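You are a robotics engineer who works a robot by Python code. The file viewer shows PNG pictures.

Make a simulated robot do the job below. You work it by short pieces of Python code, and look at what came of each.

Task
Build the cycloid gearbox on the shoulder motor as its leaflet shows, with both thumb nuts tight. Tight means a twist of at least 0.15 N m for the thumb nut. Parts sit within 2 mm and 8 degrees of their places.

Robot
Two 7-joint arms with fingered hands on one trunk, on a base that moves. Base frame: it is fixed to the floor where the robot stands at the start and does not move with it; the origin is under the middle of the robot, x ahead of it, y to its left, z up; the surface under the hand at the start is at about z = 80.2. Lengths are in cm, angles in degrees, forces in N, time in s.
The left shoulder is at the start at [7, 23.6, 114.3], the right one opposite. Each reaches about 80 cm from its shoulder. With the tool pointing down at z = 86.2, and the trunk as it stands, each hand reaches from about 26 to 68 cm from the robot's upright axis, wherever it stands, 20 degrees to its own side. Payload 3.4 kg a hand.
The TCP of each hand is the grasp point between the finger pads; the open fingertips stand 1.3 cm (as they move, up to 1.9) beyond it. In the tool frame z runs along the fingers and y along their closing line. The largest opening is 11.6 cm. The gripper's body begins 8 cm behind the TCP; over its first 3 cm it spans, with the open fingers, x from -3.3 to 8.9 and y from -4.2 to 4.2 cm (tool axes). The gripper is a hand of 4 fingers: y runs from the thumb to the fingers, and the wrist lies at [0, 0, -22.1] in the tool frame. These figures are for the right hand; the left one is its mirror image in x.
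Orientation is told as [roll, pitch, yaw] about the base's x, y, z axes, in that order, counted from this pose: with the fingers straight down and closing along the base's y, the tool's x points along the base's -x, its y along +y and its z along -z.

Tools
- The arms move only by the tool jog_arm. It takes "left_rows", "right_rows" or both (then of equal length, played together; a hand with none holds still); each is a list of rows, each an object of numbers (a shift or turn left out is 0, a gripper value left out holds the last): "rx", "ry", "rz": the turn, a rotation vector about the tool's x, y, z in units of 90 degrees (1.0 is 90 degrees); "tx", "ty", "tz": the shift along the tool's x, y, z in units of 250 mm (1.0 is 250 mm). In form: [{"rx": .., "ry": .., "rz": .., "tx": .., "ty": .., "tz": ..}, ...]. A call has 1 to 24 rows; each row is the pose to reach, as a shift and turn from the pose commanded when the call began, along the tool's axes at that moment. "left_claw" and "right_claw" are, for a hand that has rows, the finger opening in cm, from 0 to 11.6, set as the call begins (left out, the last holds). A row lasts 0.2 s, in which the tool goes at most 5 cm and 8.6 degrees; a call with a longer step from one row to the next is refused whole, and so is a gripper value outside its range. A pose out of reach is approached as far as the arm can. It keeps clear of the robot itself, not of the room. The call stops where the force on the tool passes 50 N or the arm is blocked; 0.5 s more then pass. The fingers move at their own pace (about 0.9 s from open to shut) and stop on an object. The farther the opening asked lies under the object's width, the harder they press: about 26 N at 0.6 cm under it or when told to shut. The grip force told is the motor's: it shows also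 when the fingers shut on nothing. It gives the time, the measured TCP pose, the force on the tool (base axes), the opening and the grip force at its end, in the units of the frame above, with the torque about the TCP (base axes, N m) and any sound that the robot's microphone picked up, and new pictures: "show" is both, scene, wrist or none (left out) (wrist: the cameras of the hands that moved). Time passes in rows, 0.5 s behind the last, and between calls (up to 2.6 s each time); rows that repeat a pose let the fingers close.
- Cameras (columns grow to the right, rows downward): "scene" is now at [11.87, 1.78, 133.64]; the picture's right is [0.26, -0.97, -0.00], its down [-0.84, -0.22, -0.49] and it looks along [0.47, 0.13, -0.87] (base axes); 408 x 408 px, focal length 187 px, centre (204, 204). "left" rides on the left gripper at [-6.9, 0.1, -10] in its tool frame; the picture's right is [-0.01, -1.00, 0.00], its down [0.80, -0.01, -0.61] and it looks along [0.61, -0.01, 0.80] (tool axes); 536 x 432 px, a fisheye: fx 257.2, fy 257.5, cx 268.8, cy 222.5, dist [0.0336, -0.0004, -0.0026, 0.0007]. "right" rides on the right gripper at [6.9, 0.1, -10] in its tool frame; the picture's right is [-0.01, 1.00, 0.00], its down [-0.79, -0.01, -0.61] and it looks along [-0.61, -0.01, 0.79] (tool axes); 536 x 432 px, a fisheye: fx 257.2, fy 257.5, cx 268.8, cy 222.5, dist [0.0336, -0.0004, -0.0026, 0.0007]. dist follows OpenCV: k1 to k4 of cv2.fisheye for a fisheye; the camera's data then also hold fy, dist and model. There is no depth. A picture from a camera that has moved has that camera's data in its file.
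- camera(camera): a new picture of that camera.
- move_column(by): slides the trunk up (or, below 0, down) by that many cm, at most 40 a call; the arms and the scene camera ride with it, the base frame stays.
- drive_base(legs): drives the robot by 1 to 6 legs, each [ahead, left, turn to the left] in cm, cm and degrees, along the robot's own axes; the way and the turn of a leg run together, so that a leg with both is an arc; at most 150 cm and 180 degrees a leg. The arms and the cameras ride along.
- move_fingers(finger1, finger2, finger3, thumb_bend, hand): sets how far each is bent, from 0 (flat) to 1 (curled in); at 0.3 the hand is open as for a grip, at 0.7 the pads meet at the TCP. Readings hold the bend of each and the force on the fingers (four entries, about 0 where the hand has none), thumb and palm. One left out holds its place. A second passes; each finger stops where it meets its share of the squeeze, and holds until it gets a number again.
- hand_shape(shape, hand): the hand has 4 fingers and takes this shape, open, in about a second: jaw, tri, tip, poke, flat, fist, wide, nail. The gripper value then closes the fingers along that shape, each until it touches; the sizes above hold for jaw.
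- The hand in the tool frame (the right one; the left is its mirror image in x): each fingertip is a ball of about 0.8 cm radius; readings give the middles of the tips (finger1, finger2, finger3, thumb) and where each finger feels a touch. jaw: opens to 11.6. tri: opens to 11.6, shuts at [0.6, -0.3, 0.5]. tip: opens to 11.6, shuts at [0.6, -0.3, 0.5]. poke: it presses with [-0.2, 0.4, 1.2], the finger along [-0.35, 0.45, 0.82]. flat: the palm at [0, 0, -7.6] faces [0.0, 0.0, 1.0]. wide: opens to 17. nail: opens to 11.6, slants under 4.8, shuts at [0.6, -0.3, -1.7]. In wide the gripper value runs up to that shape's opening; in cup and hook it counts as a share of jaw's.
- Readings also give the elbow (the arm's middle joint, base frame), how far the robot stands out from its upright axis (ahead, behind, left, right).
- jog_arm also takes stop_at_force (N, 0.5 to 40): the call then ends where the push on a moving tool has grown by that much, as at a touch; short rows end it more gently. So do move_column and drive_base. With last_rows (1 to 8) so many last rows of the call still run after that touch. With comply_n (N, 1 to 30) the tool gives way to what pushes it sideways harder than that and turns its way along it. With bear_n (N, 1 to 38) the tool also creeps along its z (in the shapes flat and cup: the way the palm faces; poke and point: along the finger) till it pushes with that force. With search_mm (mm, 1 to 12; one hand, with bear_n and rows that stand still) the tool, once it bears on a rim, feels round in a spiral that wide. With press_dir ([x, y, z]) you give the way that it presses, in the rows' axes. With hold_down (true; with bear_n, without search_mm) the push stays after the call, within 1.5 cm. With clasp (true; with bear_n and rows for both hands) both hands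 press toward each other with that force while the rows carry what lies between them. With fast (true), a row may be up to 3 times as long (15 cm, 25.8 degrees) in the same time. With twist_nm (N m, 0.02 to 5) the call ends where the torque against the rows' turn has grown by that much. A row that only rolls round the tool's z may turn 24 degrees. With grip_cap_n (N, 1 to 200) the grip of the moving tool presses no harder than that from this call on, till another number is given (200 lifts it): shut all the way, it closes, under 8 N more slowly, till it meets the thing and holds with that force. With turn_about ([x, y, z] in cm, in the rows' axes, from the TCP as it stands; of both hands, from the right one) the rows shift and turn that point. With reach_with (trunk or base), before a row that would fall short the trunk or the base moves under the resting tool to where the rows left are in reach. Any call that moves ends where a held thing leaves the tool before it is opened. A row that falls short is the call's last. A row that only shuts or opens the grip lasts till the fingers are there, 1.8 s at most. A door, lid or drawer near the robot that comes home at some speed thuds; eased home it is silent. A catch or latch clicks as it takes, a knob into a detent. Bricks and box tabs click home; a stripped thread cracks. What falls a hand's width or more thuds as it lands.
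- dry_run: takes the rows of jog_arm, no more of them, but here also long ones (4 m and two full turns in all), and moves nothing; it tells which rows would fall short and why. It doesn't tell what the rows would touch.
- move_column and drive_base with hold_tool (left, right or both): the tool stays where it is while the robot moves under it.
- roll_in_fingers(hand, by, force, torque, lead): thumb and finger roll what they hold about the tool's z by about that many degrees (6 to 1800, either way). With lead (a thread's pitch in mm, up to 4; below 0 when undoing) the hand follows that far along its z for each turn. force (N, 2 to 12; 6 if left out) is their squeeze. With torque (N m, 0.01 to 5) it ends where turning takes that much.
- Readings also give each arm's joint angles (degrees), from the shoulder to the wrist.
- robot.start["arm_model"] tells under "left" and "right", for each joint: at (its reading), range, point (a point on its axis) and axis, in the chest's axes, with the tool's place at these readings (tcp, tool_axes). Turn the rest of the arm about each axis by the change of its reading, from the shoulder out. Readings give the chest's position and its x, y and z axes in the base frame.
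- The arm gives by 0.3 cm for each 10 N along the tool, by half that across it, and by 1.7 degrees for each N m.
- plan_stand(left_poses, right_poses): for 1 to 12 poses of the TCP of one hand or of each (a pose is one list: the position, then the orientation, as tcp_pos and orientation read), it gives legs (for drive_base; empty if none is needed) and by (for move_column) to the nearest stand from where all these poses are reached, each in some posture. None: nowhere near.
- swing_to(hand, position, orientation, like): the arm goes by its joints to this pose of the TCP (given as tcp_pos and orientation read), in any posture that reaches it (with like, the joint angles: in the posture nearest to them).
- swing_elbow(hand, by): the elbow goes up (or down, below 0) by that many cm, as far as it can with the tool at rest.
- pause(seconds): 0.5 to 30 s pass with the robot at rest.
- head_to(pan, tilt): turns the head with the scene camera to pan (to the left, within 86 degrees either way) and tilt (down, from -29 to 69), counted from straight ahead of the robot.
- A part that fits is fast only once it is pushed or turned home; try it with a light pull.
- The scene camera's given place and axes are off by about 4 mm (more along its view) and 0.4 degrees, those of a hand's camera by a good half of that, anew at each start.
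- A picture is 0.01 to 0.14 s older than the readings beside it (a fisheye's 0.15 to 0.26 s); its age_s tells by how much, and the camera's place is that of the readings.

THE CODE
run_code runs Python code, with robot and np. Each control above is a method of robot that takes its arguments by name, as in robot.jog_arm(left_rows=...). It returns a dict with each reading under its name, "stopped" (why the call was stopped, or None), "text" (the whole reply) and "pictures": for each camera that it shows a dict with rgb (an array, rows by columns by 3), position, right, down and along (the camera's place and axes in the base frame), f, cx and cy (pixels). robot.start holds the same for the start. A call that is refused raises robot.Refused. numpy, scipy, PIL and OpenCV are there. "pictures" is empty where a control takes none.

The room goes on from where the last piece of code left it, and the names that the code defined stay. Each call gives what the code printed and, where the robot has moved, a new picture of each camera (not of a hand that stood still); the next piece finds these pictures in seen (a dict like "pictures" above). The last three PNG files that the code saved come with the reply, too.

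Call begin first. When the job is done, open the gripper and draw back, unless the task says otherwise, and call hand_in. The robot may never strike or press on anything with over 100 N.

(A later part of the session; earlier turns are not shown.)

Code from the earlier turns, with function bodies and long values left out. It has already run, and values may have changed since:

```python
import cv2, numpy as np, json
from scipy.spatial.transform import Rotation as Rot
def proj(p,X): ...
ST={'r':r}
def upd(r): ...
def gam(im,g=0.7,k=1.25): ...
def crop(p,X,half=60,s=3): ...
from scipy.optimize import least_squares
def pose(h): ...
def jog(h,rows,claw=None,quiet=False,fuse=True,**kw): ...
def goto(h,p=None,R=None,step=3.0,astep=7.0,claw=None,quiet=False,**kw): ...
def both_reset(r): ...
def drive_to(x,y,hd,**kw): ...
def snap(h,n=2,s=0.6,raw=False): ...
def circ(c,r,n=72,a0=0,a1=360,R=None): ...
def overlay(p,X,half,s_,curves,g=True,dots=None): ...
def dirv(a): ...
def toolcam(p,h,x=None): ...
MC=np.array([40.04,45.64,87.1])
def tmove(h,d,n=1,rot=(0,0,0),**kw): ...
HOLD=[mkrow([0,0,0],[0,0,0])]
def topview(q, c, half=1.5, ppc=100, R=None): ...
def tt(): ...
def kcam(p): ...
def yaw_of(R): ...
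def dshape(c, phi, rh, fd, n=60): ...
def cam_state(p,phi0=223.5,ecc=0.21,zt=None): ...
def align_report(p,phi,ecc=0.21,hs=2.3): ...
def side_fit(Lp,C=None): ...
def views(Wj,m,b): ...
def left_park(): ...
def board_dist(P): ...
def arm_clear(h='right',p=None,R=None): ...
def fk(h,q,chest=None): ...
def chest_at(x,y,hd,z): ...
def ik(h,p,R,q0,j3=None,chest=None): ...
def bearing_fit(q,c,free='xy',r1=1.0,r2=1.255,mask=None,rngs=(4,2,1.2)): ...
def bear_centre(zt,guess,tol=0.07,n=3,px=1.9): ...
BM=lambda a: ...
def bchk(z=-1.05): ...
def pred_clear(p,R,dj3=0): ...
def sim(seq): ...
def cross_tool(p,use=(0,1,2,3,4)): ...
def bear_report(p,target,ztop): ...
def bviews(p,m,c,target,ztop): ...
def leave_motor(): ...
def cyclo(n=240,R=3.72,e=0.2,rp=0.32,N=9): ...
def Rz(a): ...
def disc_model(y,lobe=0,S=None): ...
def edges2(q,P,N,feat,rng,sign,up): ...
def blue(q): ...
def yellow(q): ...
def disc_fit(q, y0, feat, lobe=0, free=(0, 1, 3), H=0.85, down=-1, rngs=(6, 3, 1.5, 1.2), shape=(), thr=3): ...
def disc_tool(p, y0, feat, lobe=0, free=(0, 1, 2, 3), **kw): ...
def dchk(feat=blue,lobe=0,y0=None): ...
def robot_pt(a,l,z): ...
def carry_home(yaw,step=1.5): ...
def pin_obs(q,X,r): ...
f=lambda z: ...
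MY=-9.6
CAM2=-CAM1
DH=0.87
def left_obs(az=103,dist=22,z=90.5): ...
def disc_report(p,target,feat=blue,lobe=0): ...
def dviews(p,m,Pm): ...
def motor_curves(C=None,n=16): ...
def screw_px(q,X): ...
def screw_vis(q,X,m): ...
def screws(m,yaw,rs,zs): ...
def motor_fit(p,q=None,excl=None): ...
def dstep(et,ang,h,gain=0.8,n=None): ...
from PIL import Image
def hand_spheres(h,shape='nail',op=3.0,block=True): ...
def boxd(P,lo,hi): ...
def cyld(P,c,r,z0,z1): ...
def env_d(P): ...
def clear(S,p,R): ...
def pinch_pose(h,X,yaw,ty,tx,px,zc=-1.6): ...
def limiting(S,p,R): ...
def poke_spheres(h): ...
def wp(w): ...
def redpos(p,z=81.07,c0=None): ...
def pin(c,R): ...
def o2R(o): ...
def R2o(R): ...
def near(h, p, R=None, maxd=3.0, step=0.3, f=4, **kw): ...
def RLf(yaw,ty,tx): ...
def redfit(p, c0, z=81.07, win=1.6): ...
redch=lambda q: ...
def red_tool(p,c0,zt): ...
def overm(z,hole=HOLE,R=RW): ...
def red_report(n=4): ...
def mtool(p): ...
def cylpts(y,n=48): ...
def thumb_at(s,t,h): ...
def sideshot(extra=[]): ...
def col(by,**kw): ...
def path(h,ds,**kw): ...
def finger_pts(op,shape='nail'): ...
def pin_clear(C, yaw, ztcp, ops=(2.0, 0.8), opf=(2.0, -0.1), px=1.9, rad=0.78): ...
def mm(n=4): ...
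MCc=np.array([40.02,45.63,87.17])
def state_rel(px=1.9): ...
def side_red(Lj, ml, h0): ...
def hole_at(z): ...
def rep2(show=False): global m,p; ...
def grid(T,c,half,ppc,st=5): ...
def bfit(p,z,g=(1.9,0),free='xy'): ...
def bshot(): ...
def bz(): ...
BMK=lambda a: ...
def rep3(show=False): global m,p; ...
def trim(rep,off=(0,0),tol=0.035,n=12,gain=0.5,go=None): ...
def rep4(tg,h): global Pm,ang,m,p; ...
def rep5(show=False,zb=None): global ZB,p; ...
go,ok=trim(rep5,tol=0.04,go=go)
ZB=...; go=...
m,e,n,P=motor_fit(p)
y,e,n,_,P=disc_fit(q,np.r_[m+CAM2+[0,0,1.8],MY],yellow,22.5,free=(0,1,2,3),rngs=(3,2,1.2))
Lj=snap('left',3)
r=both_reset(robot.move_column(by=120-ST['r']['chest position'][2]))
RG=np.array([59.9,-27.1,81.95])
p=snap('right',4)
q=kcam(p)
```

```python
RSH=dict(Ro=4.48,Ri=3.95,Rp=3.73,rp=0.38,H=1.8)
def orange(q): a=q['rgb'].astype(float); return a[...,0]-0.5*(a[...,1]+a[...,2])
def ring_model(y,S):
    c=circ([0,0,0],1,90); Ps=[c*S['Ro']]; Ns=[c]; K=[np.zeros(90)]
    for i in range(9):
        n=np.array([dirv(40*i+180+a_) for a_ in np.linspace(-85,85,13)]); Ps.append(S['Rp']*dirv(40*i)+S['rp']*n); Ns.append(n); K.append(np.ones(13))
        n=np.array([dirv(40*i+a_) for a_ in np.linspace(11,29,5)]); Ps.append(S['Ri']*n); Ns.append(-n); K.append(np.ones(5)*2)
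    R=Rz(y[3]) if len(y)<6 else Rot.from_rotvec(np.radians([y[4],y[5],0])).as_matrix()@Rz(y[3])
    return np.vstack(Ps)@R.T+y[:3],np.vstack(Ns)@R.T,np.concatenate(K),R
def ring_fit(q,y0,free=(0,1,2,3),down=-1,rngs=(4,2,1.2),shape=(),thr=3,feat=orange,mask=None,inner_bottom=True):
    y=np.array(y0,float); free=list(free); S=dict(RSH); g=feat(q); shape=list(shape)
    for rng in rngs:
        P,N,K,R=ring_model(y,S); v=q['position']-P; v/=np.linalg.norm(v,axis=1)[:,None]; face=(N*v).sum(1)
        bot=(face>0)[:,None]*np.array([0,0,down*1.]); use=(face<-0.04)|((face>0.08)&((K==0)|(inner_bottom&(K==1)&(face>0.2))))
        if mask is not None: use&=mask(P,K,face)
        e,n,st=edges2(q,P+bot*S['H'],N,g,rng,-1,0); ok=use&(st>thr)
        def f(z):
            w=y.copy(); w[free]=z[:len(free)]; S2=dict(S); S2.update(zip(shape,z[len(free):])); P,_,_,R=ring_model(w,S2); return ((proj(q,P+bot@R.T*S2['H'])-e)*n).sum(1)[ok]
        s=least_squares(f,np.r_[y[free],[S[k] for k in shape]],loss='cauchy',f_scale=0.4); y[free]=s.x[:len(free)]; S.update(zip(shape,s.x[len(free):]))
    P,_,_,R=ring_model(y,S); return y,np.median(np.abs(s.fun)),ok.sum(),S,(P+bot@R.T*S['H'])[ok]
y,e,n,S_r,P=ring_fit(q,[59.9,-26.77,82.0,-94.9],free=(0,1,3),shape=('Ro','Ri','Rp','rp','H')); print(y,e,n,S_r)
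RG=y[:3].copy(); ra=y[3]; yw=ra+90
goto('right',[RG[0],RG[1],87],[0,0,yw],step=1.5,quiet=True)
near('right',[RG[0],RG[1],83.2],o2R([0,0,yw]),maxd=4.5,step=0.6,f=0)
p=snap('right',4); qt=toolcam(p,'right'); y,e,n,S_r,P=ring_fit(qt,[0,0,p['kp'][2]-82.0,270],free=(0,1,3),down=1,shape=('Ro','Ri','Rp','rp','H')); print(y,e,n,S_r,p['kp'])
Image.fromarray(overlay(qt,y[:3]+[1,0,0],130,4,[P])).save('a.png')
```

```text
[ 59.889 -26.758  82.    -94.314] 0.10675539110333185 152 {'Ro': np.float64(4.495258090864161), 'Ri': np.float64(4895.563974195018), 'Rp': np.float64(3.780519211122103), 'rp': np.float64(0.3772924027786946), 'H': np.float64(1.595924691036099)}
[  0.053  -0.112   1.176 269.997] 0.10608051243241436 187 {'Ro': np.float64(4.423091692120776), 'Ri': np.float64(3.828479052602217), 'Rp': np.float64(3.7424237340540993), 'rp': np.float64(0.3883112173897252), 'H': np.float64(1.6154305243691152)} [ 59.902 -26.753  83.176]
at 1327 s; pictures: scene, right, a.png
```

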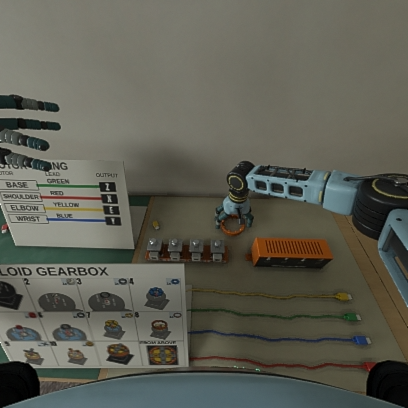

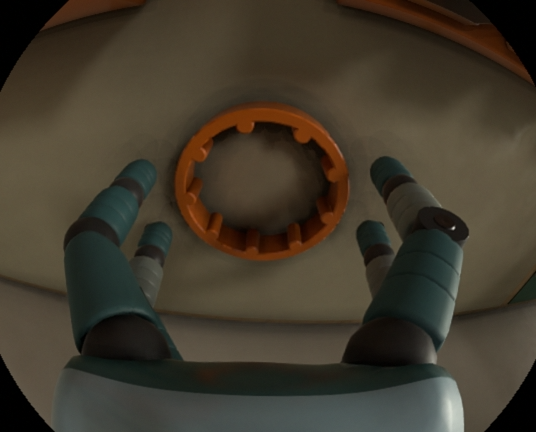

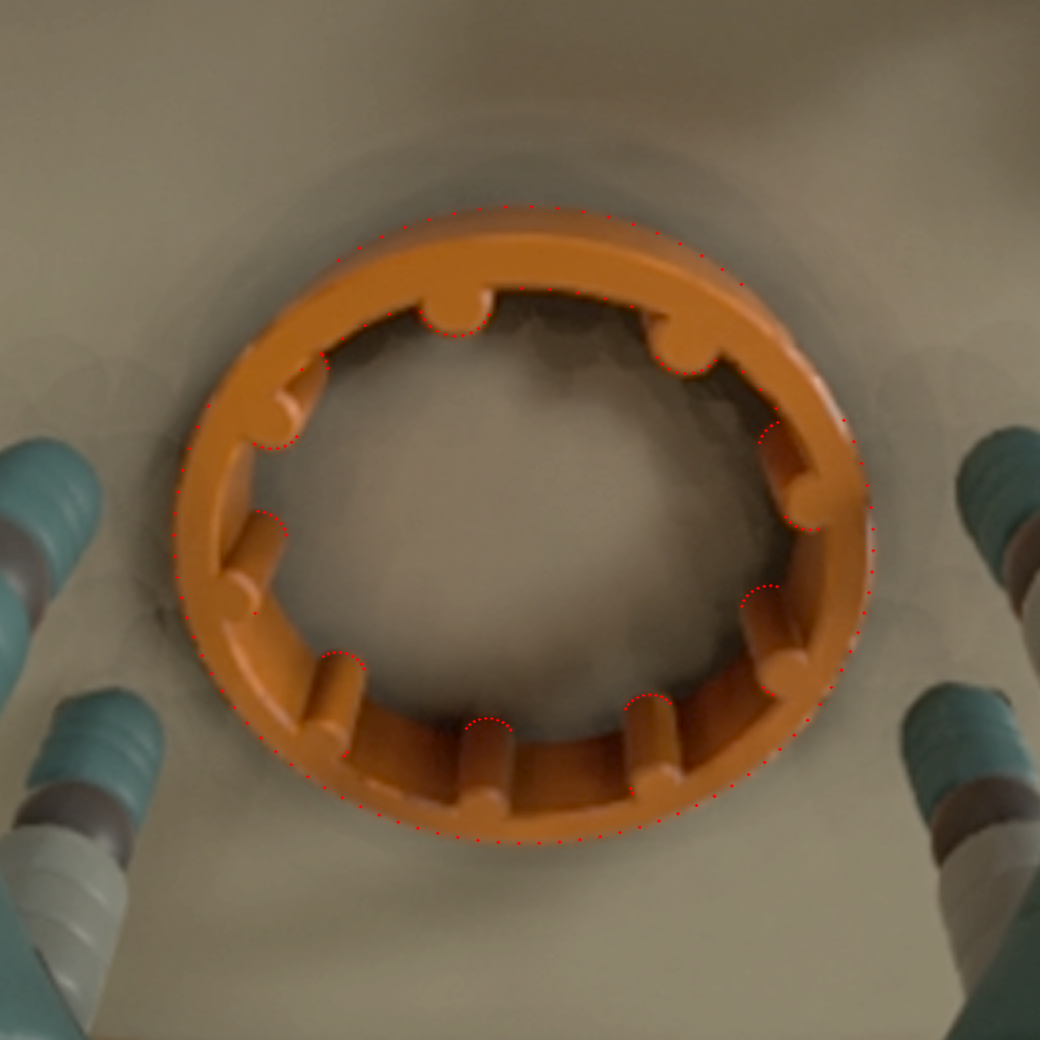

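```python
RSH=dict(Ro=4.44,Ri=3.85,Rp=3.75,rp=0.385,H=1.63)
tmove('right',[y[0]-0.03,y[1],p['kp'][2]-81.75],n=4,quiet=True,fuse=False); print(ST['r']['right_finger forces'])
r=jog('right',HOLD*14,claw=0,grip_cap_n=6); print(r['right_finger forces'],r['right_fingertips'])
def rchk(y0=(0,0,-0.2,270,0,0),free=(0,1,2,3,4,5),**kw):
    p=snap('right',4); qt=toolcam(p,'right'); y,e,n,_,P=ring_fit(qt,y0,free=free,down=1,**kw); print('   ring',y,round(e,2),n,ST['r']['right_finger forces']); return p,y,P
p,y,P=rchk(); col(0.5); col(0.6); p,y,P=rchk(); tt()
Image.fromarray(overlay(toolcam(p,'right'),y[:3]+[1,0,0],130,4,[P])).save('a.png')
```

```text
[0.0, 0.1, 0.1, 0.0, 0.0, 0.0]
t=1331.8 stop=None pos=[59.84, -26.84, 81.79] ori=[-0.1, 0.0, -4.4] F=[0.5, 0.3, -0.3] T=[0.03, 0.0, 0.01] w=7.72 gf=6.3
    right_mean force : [0.04, -0.04, 0.01]
    right_touch : [[1.67, 4.14, 0.54], [-1.72, 4.13, 0.49], [-1.66, -4.07, 0.44], [1.73, -4.04, 0.52]]
    stops so far : 1, the hardest at 51 N
[5.6, 5.5, 5.2, 0.1, 5.8, 0.0] [[1.84, 4.67, 0.46], [-1.95, 4.71, 0.51], [-1.86, -4.64, 0.51], [1.9, -4.63, 0.53]]
   ring [  0.078   0.01   -0.288 270.367   0.182   0.025] 0.18 180 [5.6, 5.4, 5.2, 0.1, 5.9, 0.0]
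   ring [  0.081   0.01   -0.285 270.342   0.164  -0.043] 0.12 180 [5.5, 5.5, 5.2, 0.1, 5.8, 0.0]
   1334.4 [5.5, 5.5, 5.2, 0.1, 5.8, 0.0] [[1.67, 4.11, 0.57], [-1.73, 4.13, 0.54], [-1.75, -4.08, 0.53], [1.68, -4.1, 0.55]] 7.72
at 1334 s; pictures: scene, right, left, a.png
```

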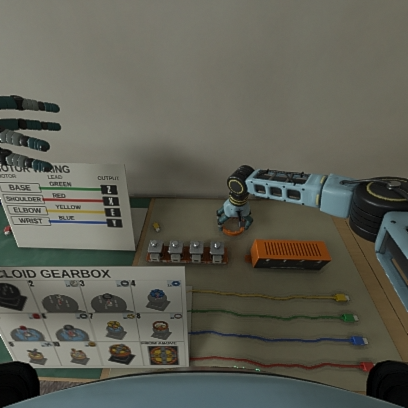

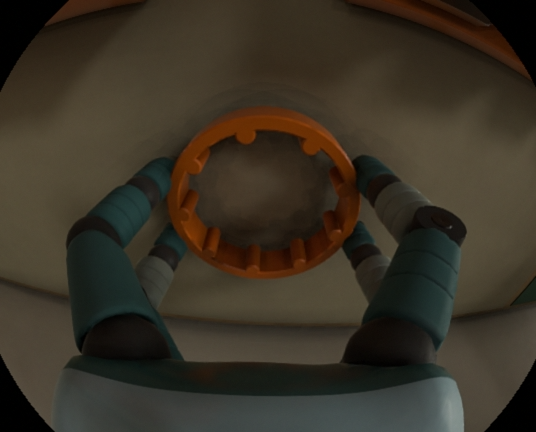

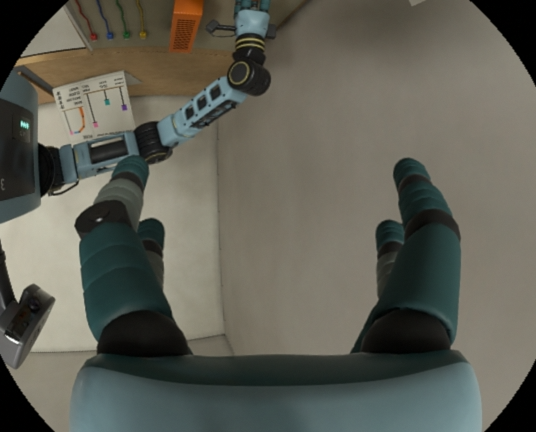

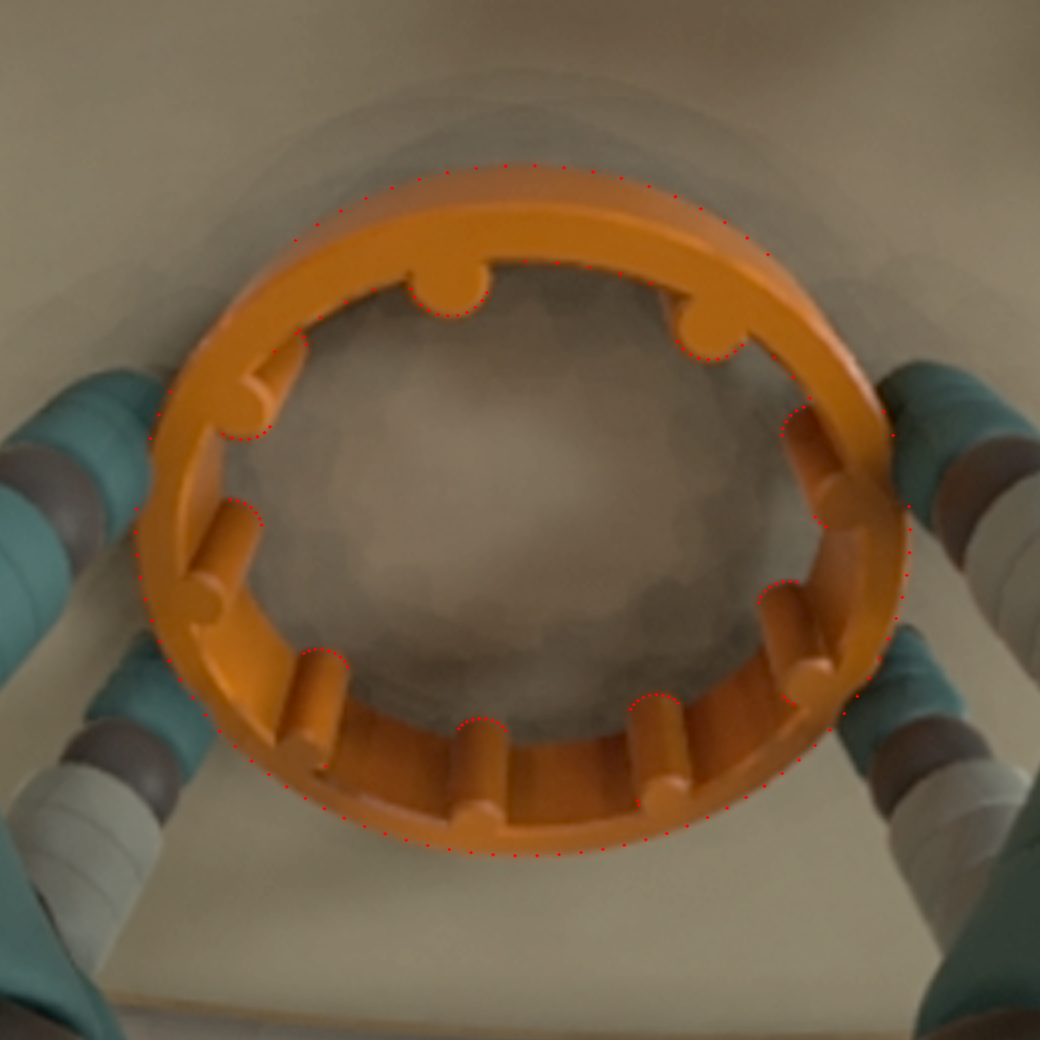

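```python
RT_=y.copy()
goto('right',pose('right')[0]+[0,0,16],step=2,quiet=True); tt()
carry_home(-9.3,step=2); arm_clear('right')
YW=-9.3; RW=o2R([0,0,YW])
goto('right',[MCc[0],MCc[1]+4,108],RW,step=2,quiet=True)
goto('right',[MCc[0]+0.08,MCc[1],92.0],RW,step=1.5,quiet=True); tt(); arm_clear('right')
left_obs(az=103,dist=25,z=91.0)
p,y,P=rchk(RT_); m,e,n,Pm=motor_fit(p); print(m,e,n)
qt=toolcam(p,'right'); yt0=p['kR'].T@(MCc+CAM2+[0,0,1.85]-p['kp'])
yd,e,n,_,Pd=disc_tool(p,list(yt0)+[0],yellow,22.5,free=(0,1,2,3),rngs=(4,2,1.2)); print(yt0,yd,e,n)
Image.fromarray(overlay(qt,y[:3]+[1,0,0],130,4,[P,Pd])).save('b.png')
Lj=snap('left',3); Image.fromarray(gam(crop(Lj,MC+[0,0,2.3],75,8))[::-1,::-1][220:950]).save('a.png')
```

```text
1336.6 [5.6, 5.6, 5.3, 0.0, 5.9, 0.0] [[1.71, 4.05, 0.48], [-1.68, 4.08, 0.44], [-1.7, -4.13, 0.47], [1.7, -4.12, 0.56]] 7.64
   1338.8 [5.6, 5.6, 5.2, 0.0, 5.8, 0.1] [[1.75, 4.06, 0.54], [-1.7, 4.12, 0.46], [-1.71, -4.12, 0.59], [1.77, -4.08, 0.52]] 7.63
base [-1.4, 25.24, -8.0] None
   1341.5 [5.6, 5.5, 5.3, 0.1, 5.8, 0.0] [[1.64, 4.1, 0.5], [-1.71, 4.09, 0.47], [-1.76, -4.14, 0.54], [1.68, -4.1, 0.43]] 7.63
base [-3.64, 57.69, -8.0] None
   1344.6 [5.6, 5.7, 5.1, 0.0, 6.8, 0.1] [[1.68, 4.17, 0.43], [-1.77, 4.23, 0.48], [-1.75, -4.12, 0.49], [1.61, -4.05, 0.46]] 7.61
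[-3.54, 57.91, 116.11] [47.58, 33.81, 112.07] [42.63, 78.11, 119.7]
   elbow [ 21.74  19.54 125.46] forearm axis {'gear': 23.9, 'wiring': 38.3} hand axis {'gear': 15.4, 'wiring': 30.2} hand surface {'gear': 7.0, 'wiring': 23.7}
   1351.1 [5.6, 5.8, 5.0, 0.0, 6.5, 0.1] [[1.7, 4.24, 0.45], [-1.75, 4.24, 0.44], [-1.74, -4.12, 0.55], [1.57, -3.97, 0.45]] 7.6
   elbow [ 23.55  19.64 118.39] forearm axis {'gear': 12.3, 'wiring': 35.0} hand axis {'gear': 12.7, 'wiring': 28.5} hand surface {'gear': 5.5, 'wiring': 21.9}
   ring [  0.088   0.055  -0.315 270.582   0.123   0.024] 0.12 180 [5.6, 5.8, 5.0, 0.1, 5.8, 0.0]
[40.085 45.599 87.057] 0.16781394887136675 (43, 0)
[0.104 0.287 2.945] [0.074 0.23  3.006 0.197] 0.2032233102142832 165
at 1356 s; pictures: scene, right, left, b.png, a.png
```

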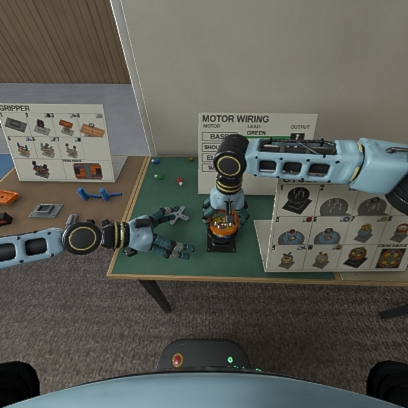

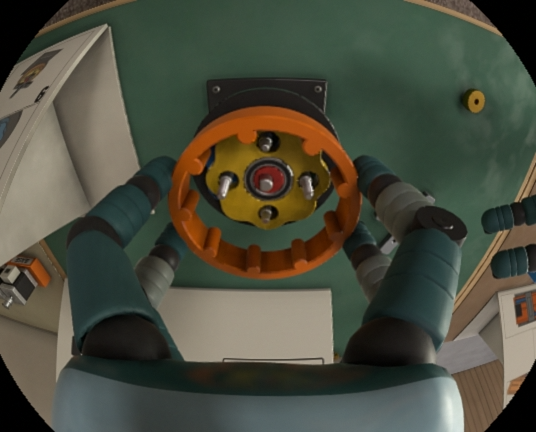

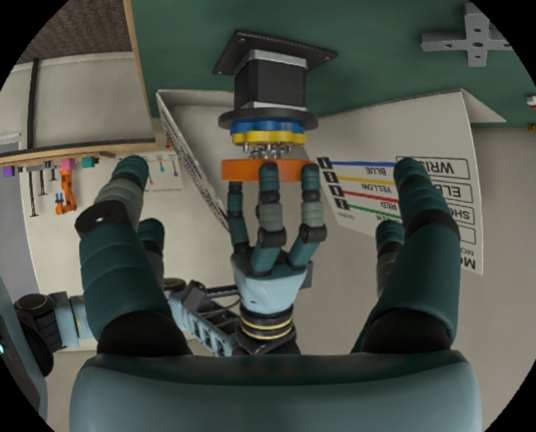

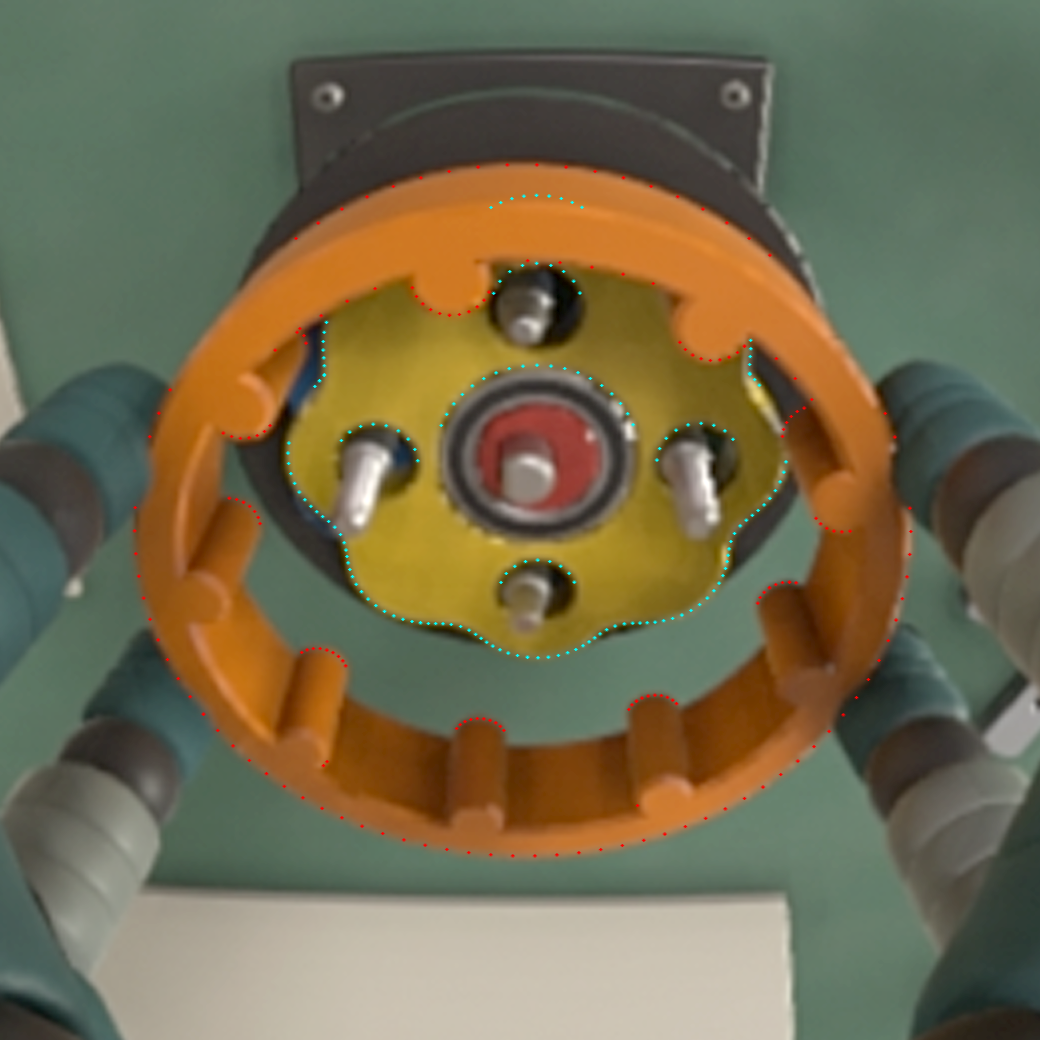

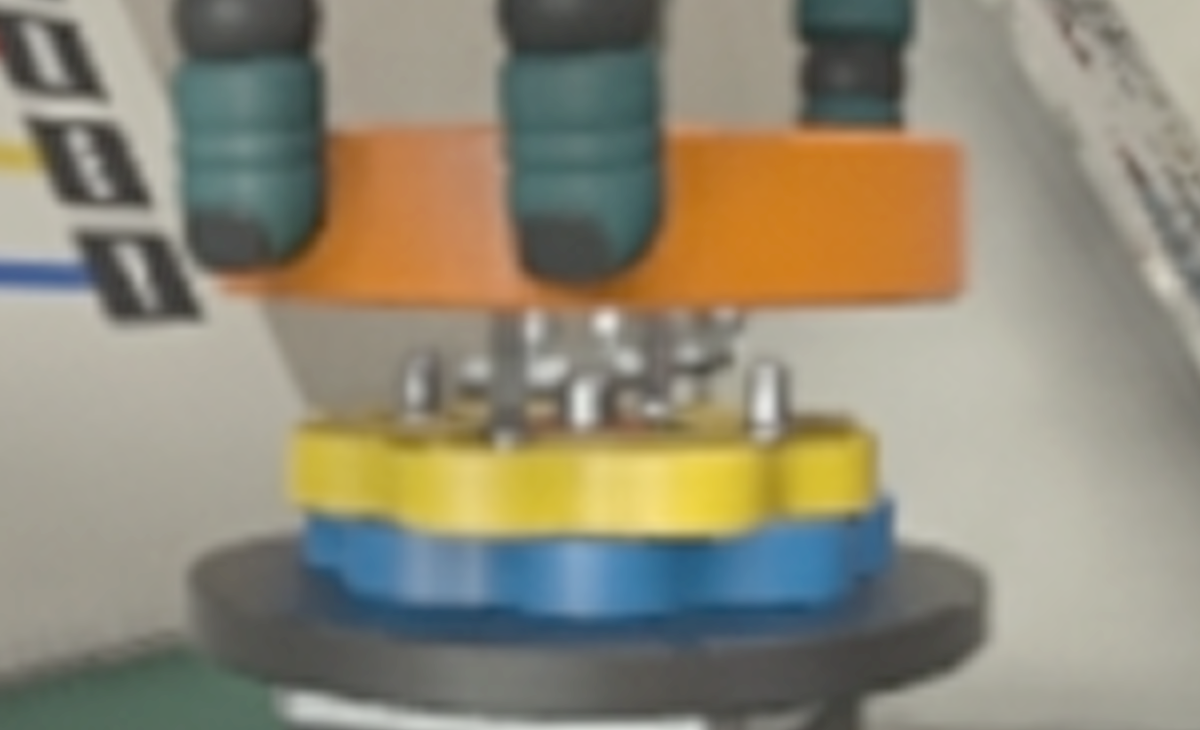

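```python
def yel2(q):
    a=q['rgb'].astype(float); return np.clip(np.minimum(a[...,1]-a[...,2],4*(a[...,1]-0.62*a[...,0])),0,None)
def org2(q):
    a=q['rgb'].astype(float); return a[...,0]-a[...,1]
ZY=3.0
def rep6(show=False):
    global p,dang
    p=snap('right',4); qt=toolcam(p,'right'); y,e,n,_,P=ring_fit(qt,RT_,free=(0,1,3),down=1,feat=org2,rngs=(3,1.5,1.2))
    yd,e2,n2,_,Pd=disc_tool(p,[y[0],y[1]+0.2,ZY,0],yel2,22.5,free=(0,1,2,3),rngs=(3,2,1.2))
    go=yd[:3]-0.2*dirv(90+yd[3])-y[:3]-[0,0,1.75]; dang=yd[3]+270-y[3]
    print('ring',y[:4].round(3),round(e,2),n,'disc',yd.round(3),round(e2,2),n2,'| to go',go,'turn %.2f'%dang,ST['r']['right_finger forces'],ST['r']['right_wrist_force'])
    if show:
        Image.fromarray(overlay(qt,y[:3]+[1,0,0],110,5,[P[::2],Pd[::2]])).save('b.png')
        Lj=snap('left',3); Image.fromarray(gam(crop(Lj,MC+[0,0,2.3],75,8))[::-1,::-1][320:900]).save('a.png')
    return go
RT_=np.array([0.088,0.055,-0.315,270.58,0.1,0.0])
go=rep6(); tmove('right',[go[0],go[1],0],rot=(0,0,dang),quiet=True,fuse=False)
col(-(go[2]-0.25)); ZY-=go[2]-0.25; go=rep6(True)
```

```text
ring [  0.088   0.052  -0.315 270.522] 0.18 178 disc [0.071 0.229 3.01  0.413] 0.21 150 | to go [-0.015 -0.023  1.575] turn -0.11 [5.7, 5.9, 4.9, 0.1, 5.7, 0.0] [0.6, -1.3, -0.2]
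ring [  0.069   0.052  -0.315 270.256] 0.2 181 disc [0.066 0.293 1.588 0.386] 0.16 117 | to go [-0.001  0.041  0.153] turn 0.13 [5.8, 5.8, 5.2, 0.0, 6.5, 0.1] [1.5, 0.0, -1.1]
at 1359 s; pictures: scene, right, left, b.png, a.png
```

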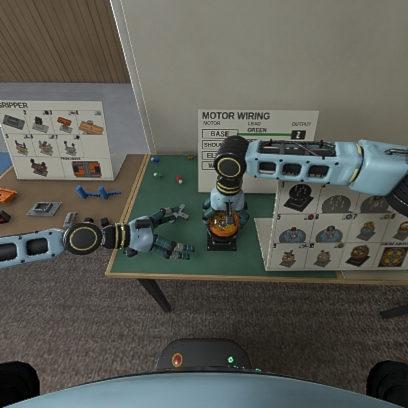

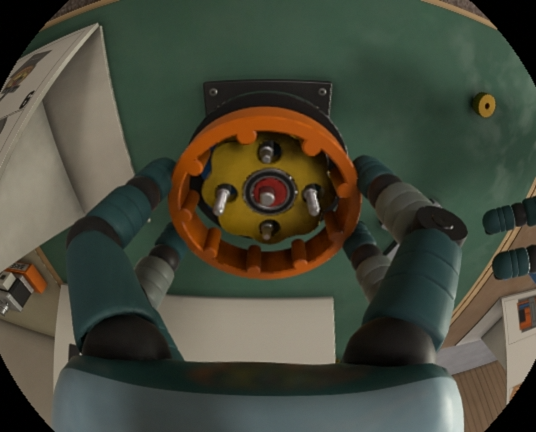

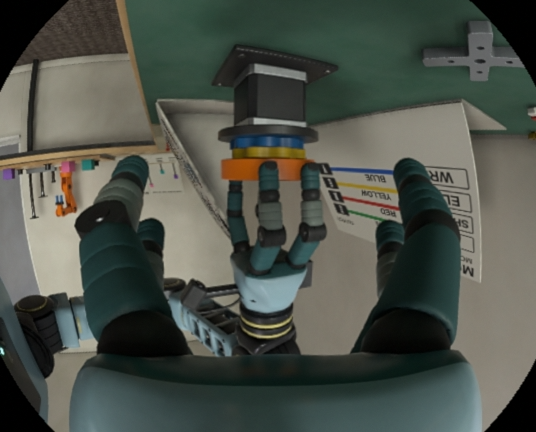

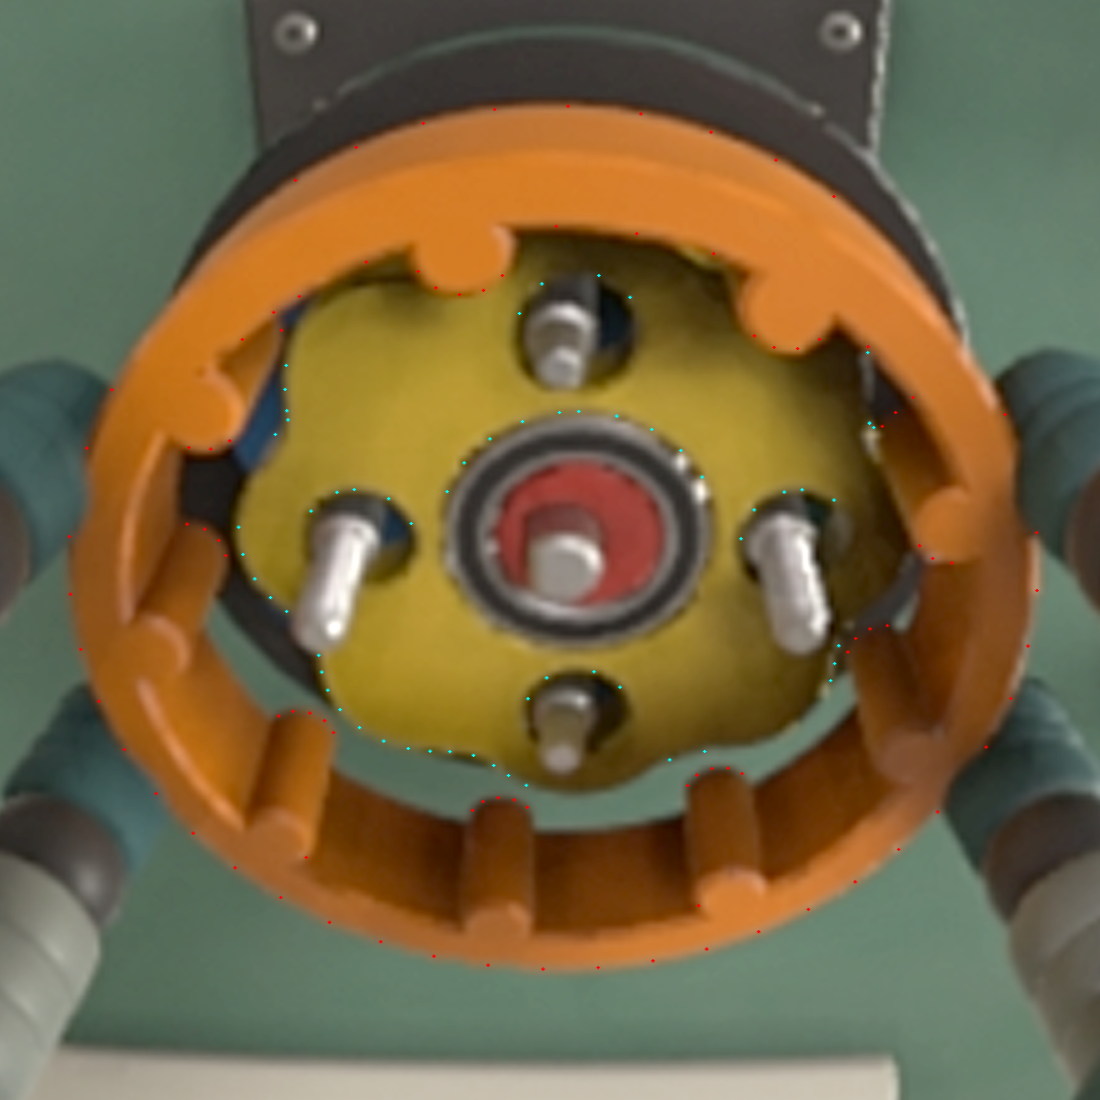

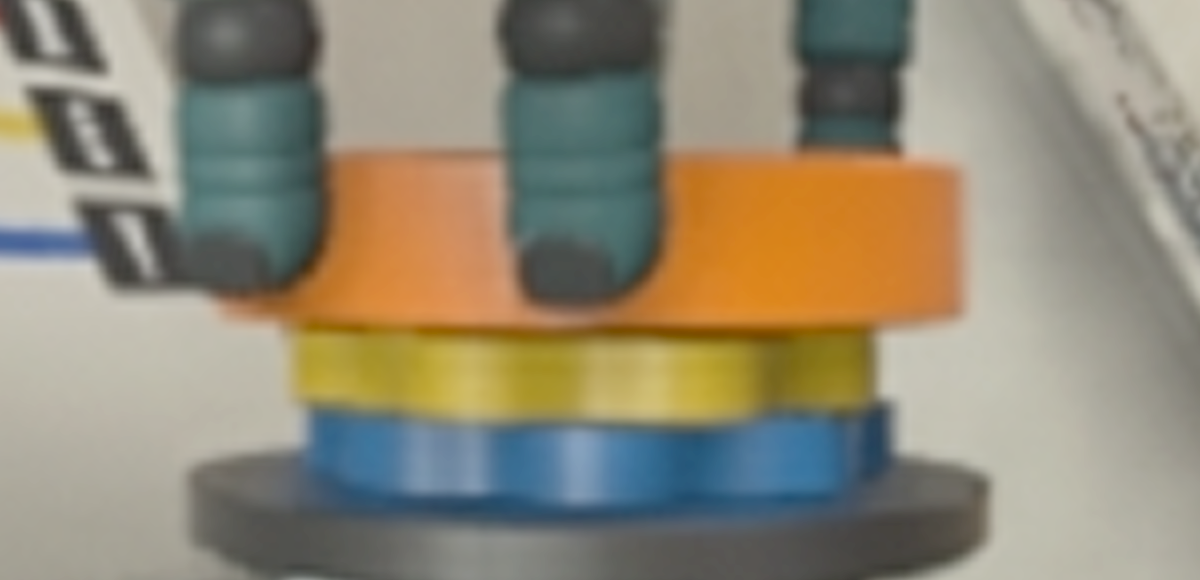

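```python
def fz():
    r=upd(robot.pause(seconds=0.8)); return np.array(r['right_mean force'])
tot=0
for by in(0.3,0.3,0.3,0.3,0.3,0.25,0.15):
    r=col(-by); ZY-=by; tot+=by; F=fz(); print('down',round(tot,2),F,ST['r']['right_finger forces'],ST['r']['right_tcp_pos'])
    if F[2]>2.0 or np.hypot(F[0],F[1])>3: break
go=rep6(True)
```

```text
down 0.3 [-0.02  0.52 -0.38] [5.7, 5.7, 5.1, 0.1, 5.7, 0.1] [40.07, 45.35, 90.31]
down 0.6 [-0.27  0.   -0.49] [5.5, 5.7, 5.1, 0.0, 5.8, 0.0] [39.98, 45.46, 90.05]
down 0.9 [ 0.32  0.03 -0.38] [5.4, 5.5, 4.8, 0.0, 5.7, 0.0] [40.07, 45.42, 89.74]
down 1.2 [-0.29  0.4  -0.14] [5.5, 5.6, 5.0, 0.0, 5.5, 0.1] [40.17, 45.4, 89.23]
down 1.5 [-0.08  0.96  0.23] [5.6, 5.6, 4.8, 0.0, 5.5, 0.0] [40.03, 45.46, 89.17]
down 1.75 [-0.13  0.84  1.09] [5.7, 5.8, 5.0, 0.0, 5.6, 0.1] [39.98, 45.49, 88.99]
down 1.9 [0.35 0.39 3.58] [5.4, 6.1, 5.2, 0.1, 5.6, 0.0] [39.97, 45.49, 88.96]
ring [  0.11    0.042  -0.315 270.188] 0.34 99 disc [-0.037  0.256 -0.05   0.359] 0.2 183 | to go [-0.145  0.014 -1.485] turn 0.17 [5.6, 6.1, 5.3, 0.1, 5.5, 0.0] [0.8, 0.9, 4.9]
at 1371 s; pictures: scene, right, left, b.png, a.png
```

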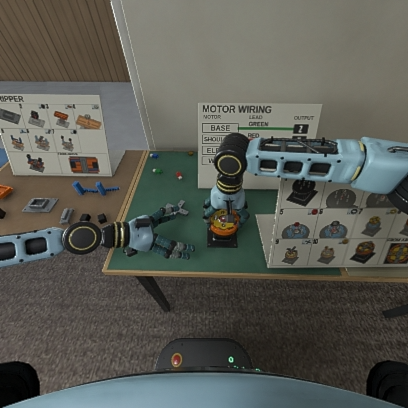

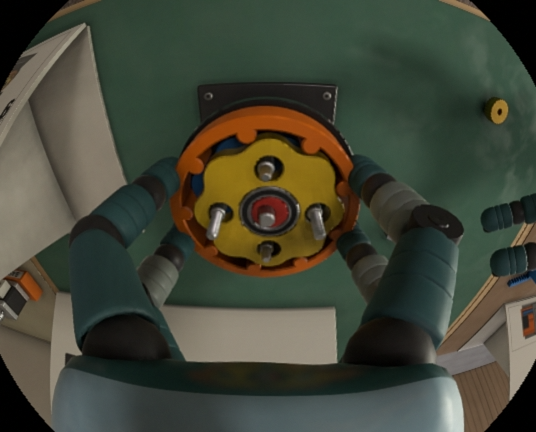

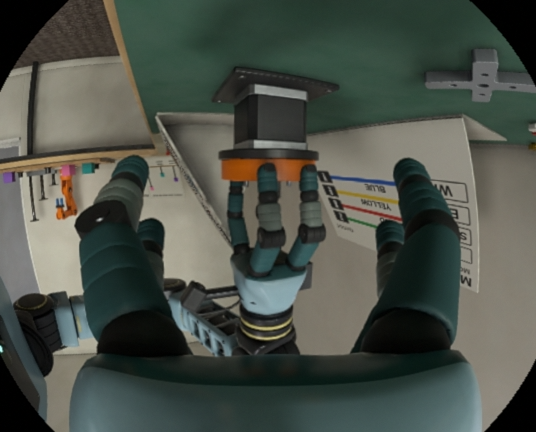

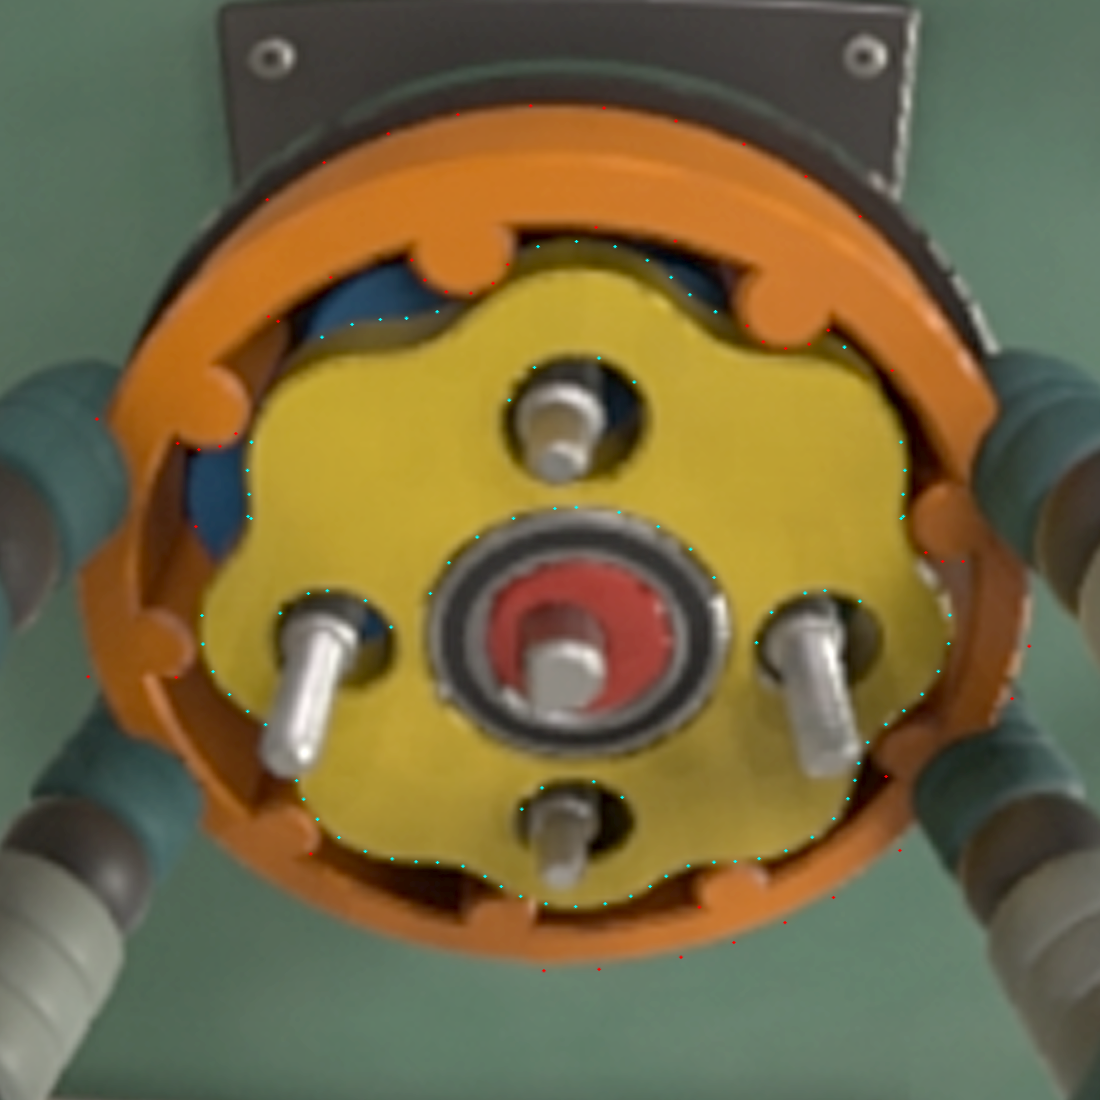

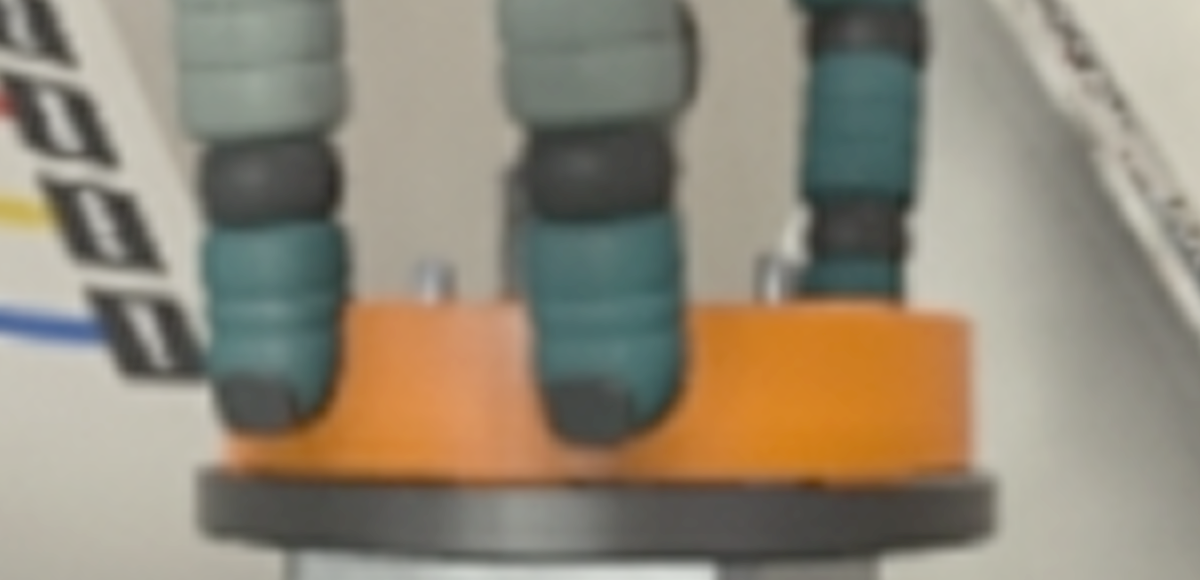

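```python
r=ST['r']; print(r['right_grip_width'],r['right_fingertips'],r.get('right_touch'),[k for k in r if 'sound' in k or 'heard' in k])
r=jog('right',HOLD*9,claw=9.8); print(r['right_finger forces'],r['right_fingertips'])
r=col(2.5); r=col(116-r['chest position'][2])
p=snap('right',4); m,e,n,P=motor_fit(p); q=kcam(p); print(m,e,n)
y,e,n,_,P=ring_fit(q,np.r_[m+[0,0,1.75],MY-90],free=(0,1,2,3),feat=org2,inner_bottom=False); print(y[:3]-m,y[3],e,n)
yd,e,n,_,Pd=disc_fit(q,np.r_[m+CAM2+[0,0,1.8],MY],yel2,22.5,free=(0,1,2,3),rngs=(3,2,1.2)); print(yd[:3]-m,yd[3],e,n)
Lj=snap('left',3); Image.fromarray(gam(crop(Lj,MC+[0,0,2.3],75,8))[::-1,::-1][320:950]).save('a.png')
Image.fromarray(overlay(q,m+[0,0,1.5],100,5,[P[::3]])).save('b.png')
```

```text
6.99 [[1.88, 4.46, 0.43], [-1.92, 4.42, 0.51], [-1.9, -4.3, 0.47], [1.83, -4.22, 0.43]] [[1.81, 4.13, 0.48], [-1.77, 4.1, 0.49], [-1.74, -3.96, 0.53], [1.8, -4.02, 0.55]] []
t=1373.9 stop=None pos=[39.96, 45.46, 88.94] ori=[-0.2, -0.2, -9.2] F=[0.2, -0.3, -0.1] T=[0.0, 0.0, -0.01] w=9.96 gf=0.1
    right_mean force : [0.09, 0.24, 0.3]
    stops so far : 1, the hardest at 51 N
[0.0, 0.0, 0.1, 0.0, 0.1, 0.0] [[1.93, 5.69, 0.56], [-1.86, 5.66, 0.52], [-1.89, -5.63, 0.51], [1.86, -5.71, 0.47]]
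[40.004 45.528 87.293] 0.252256833760701 (9, 0)
[-0.06  -0.015  1.731] -99.04831310838799 0.10337229969188313 137
[0.065 0.175 1.63 ] -9.409847129066323 0.208557866012374 183
at 1377 s; pictures: scene, right, left, a.png, b.png
```

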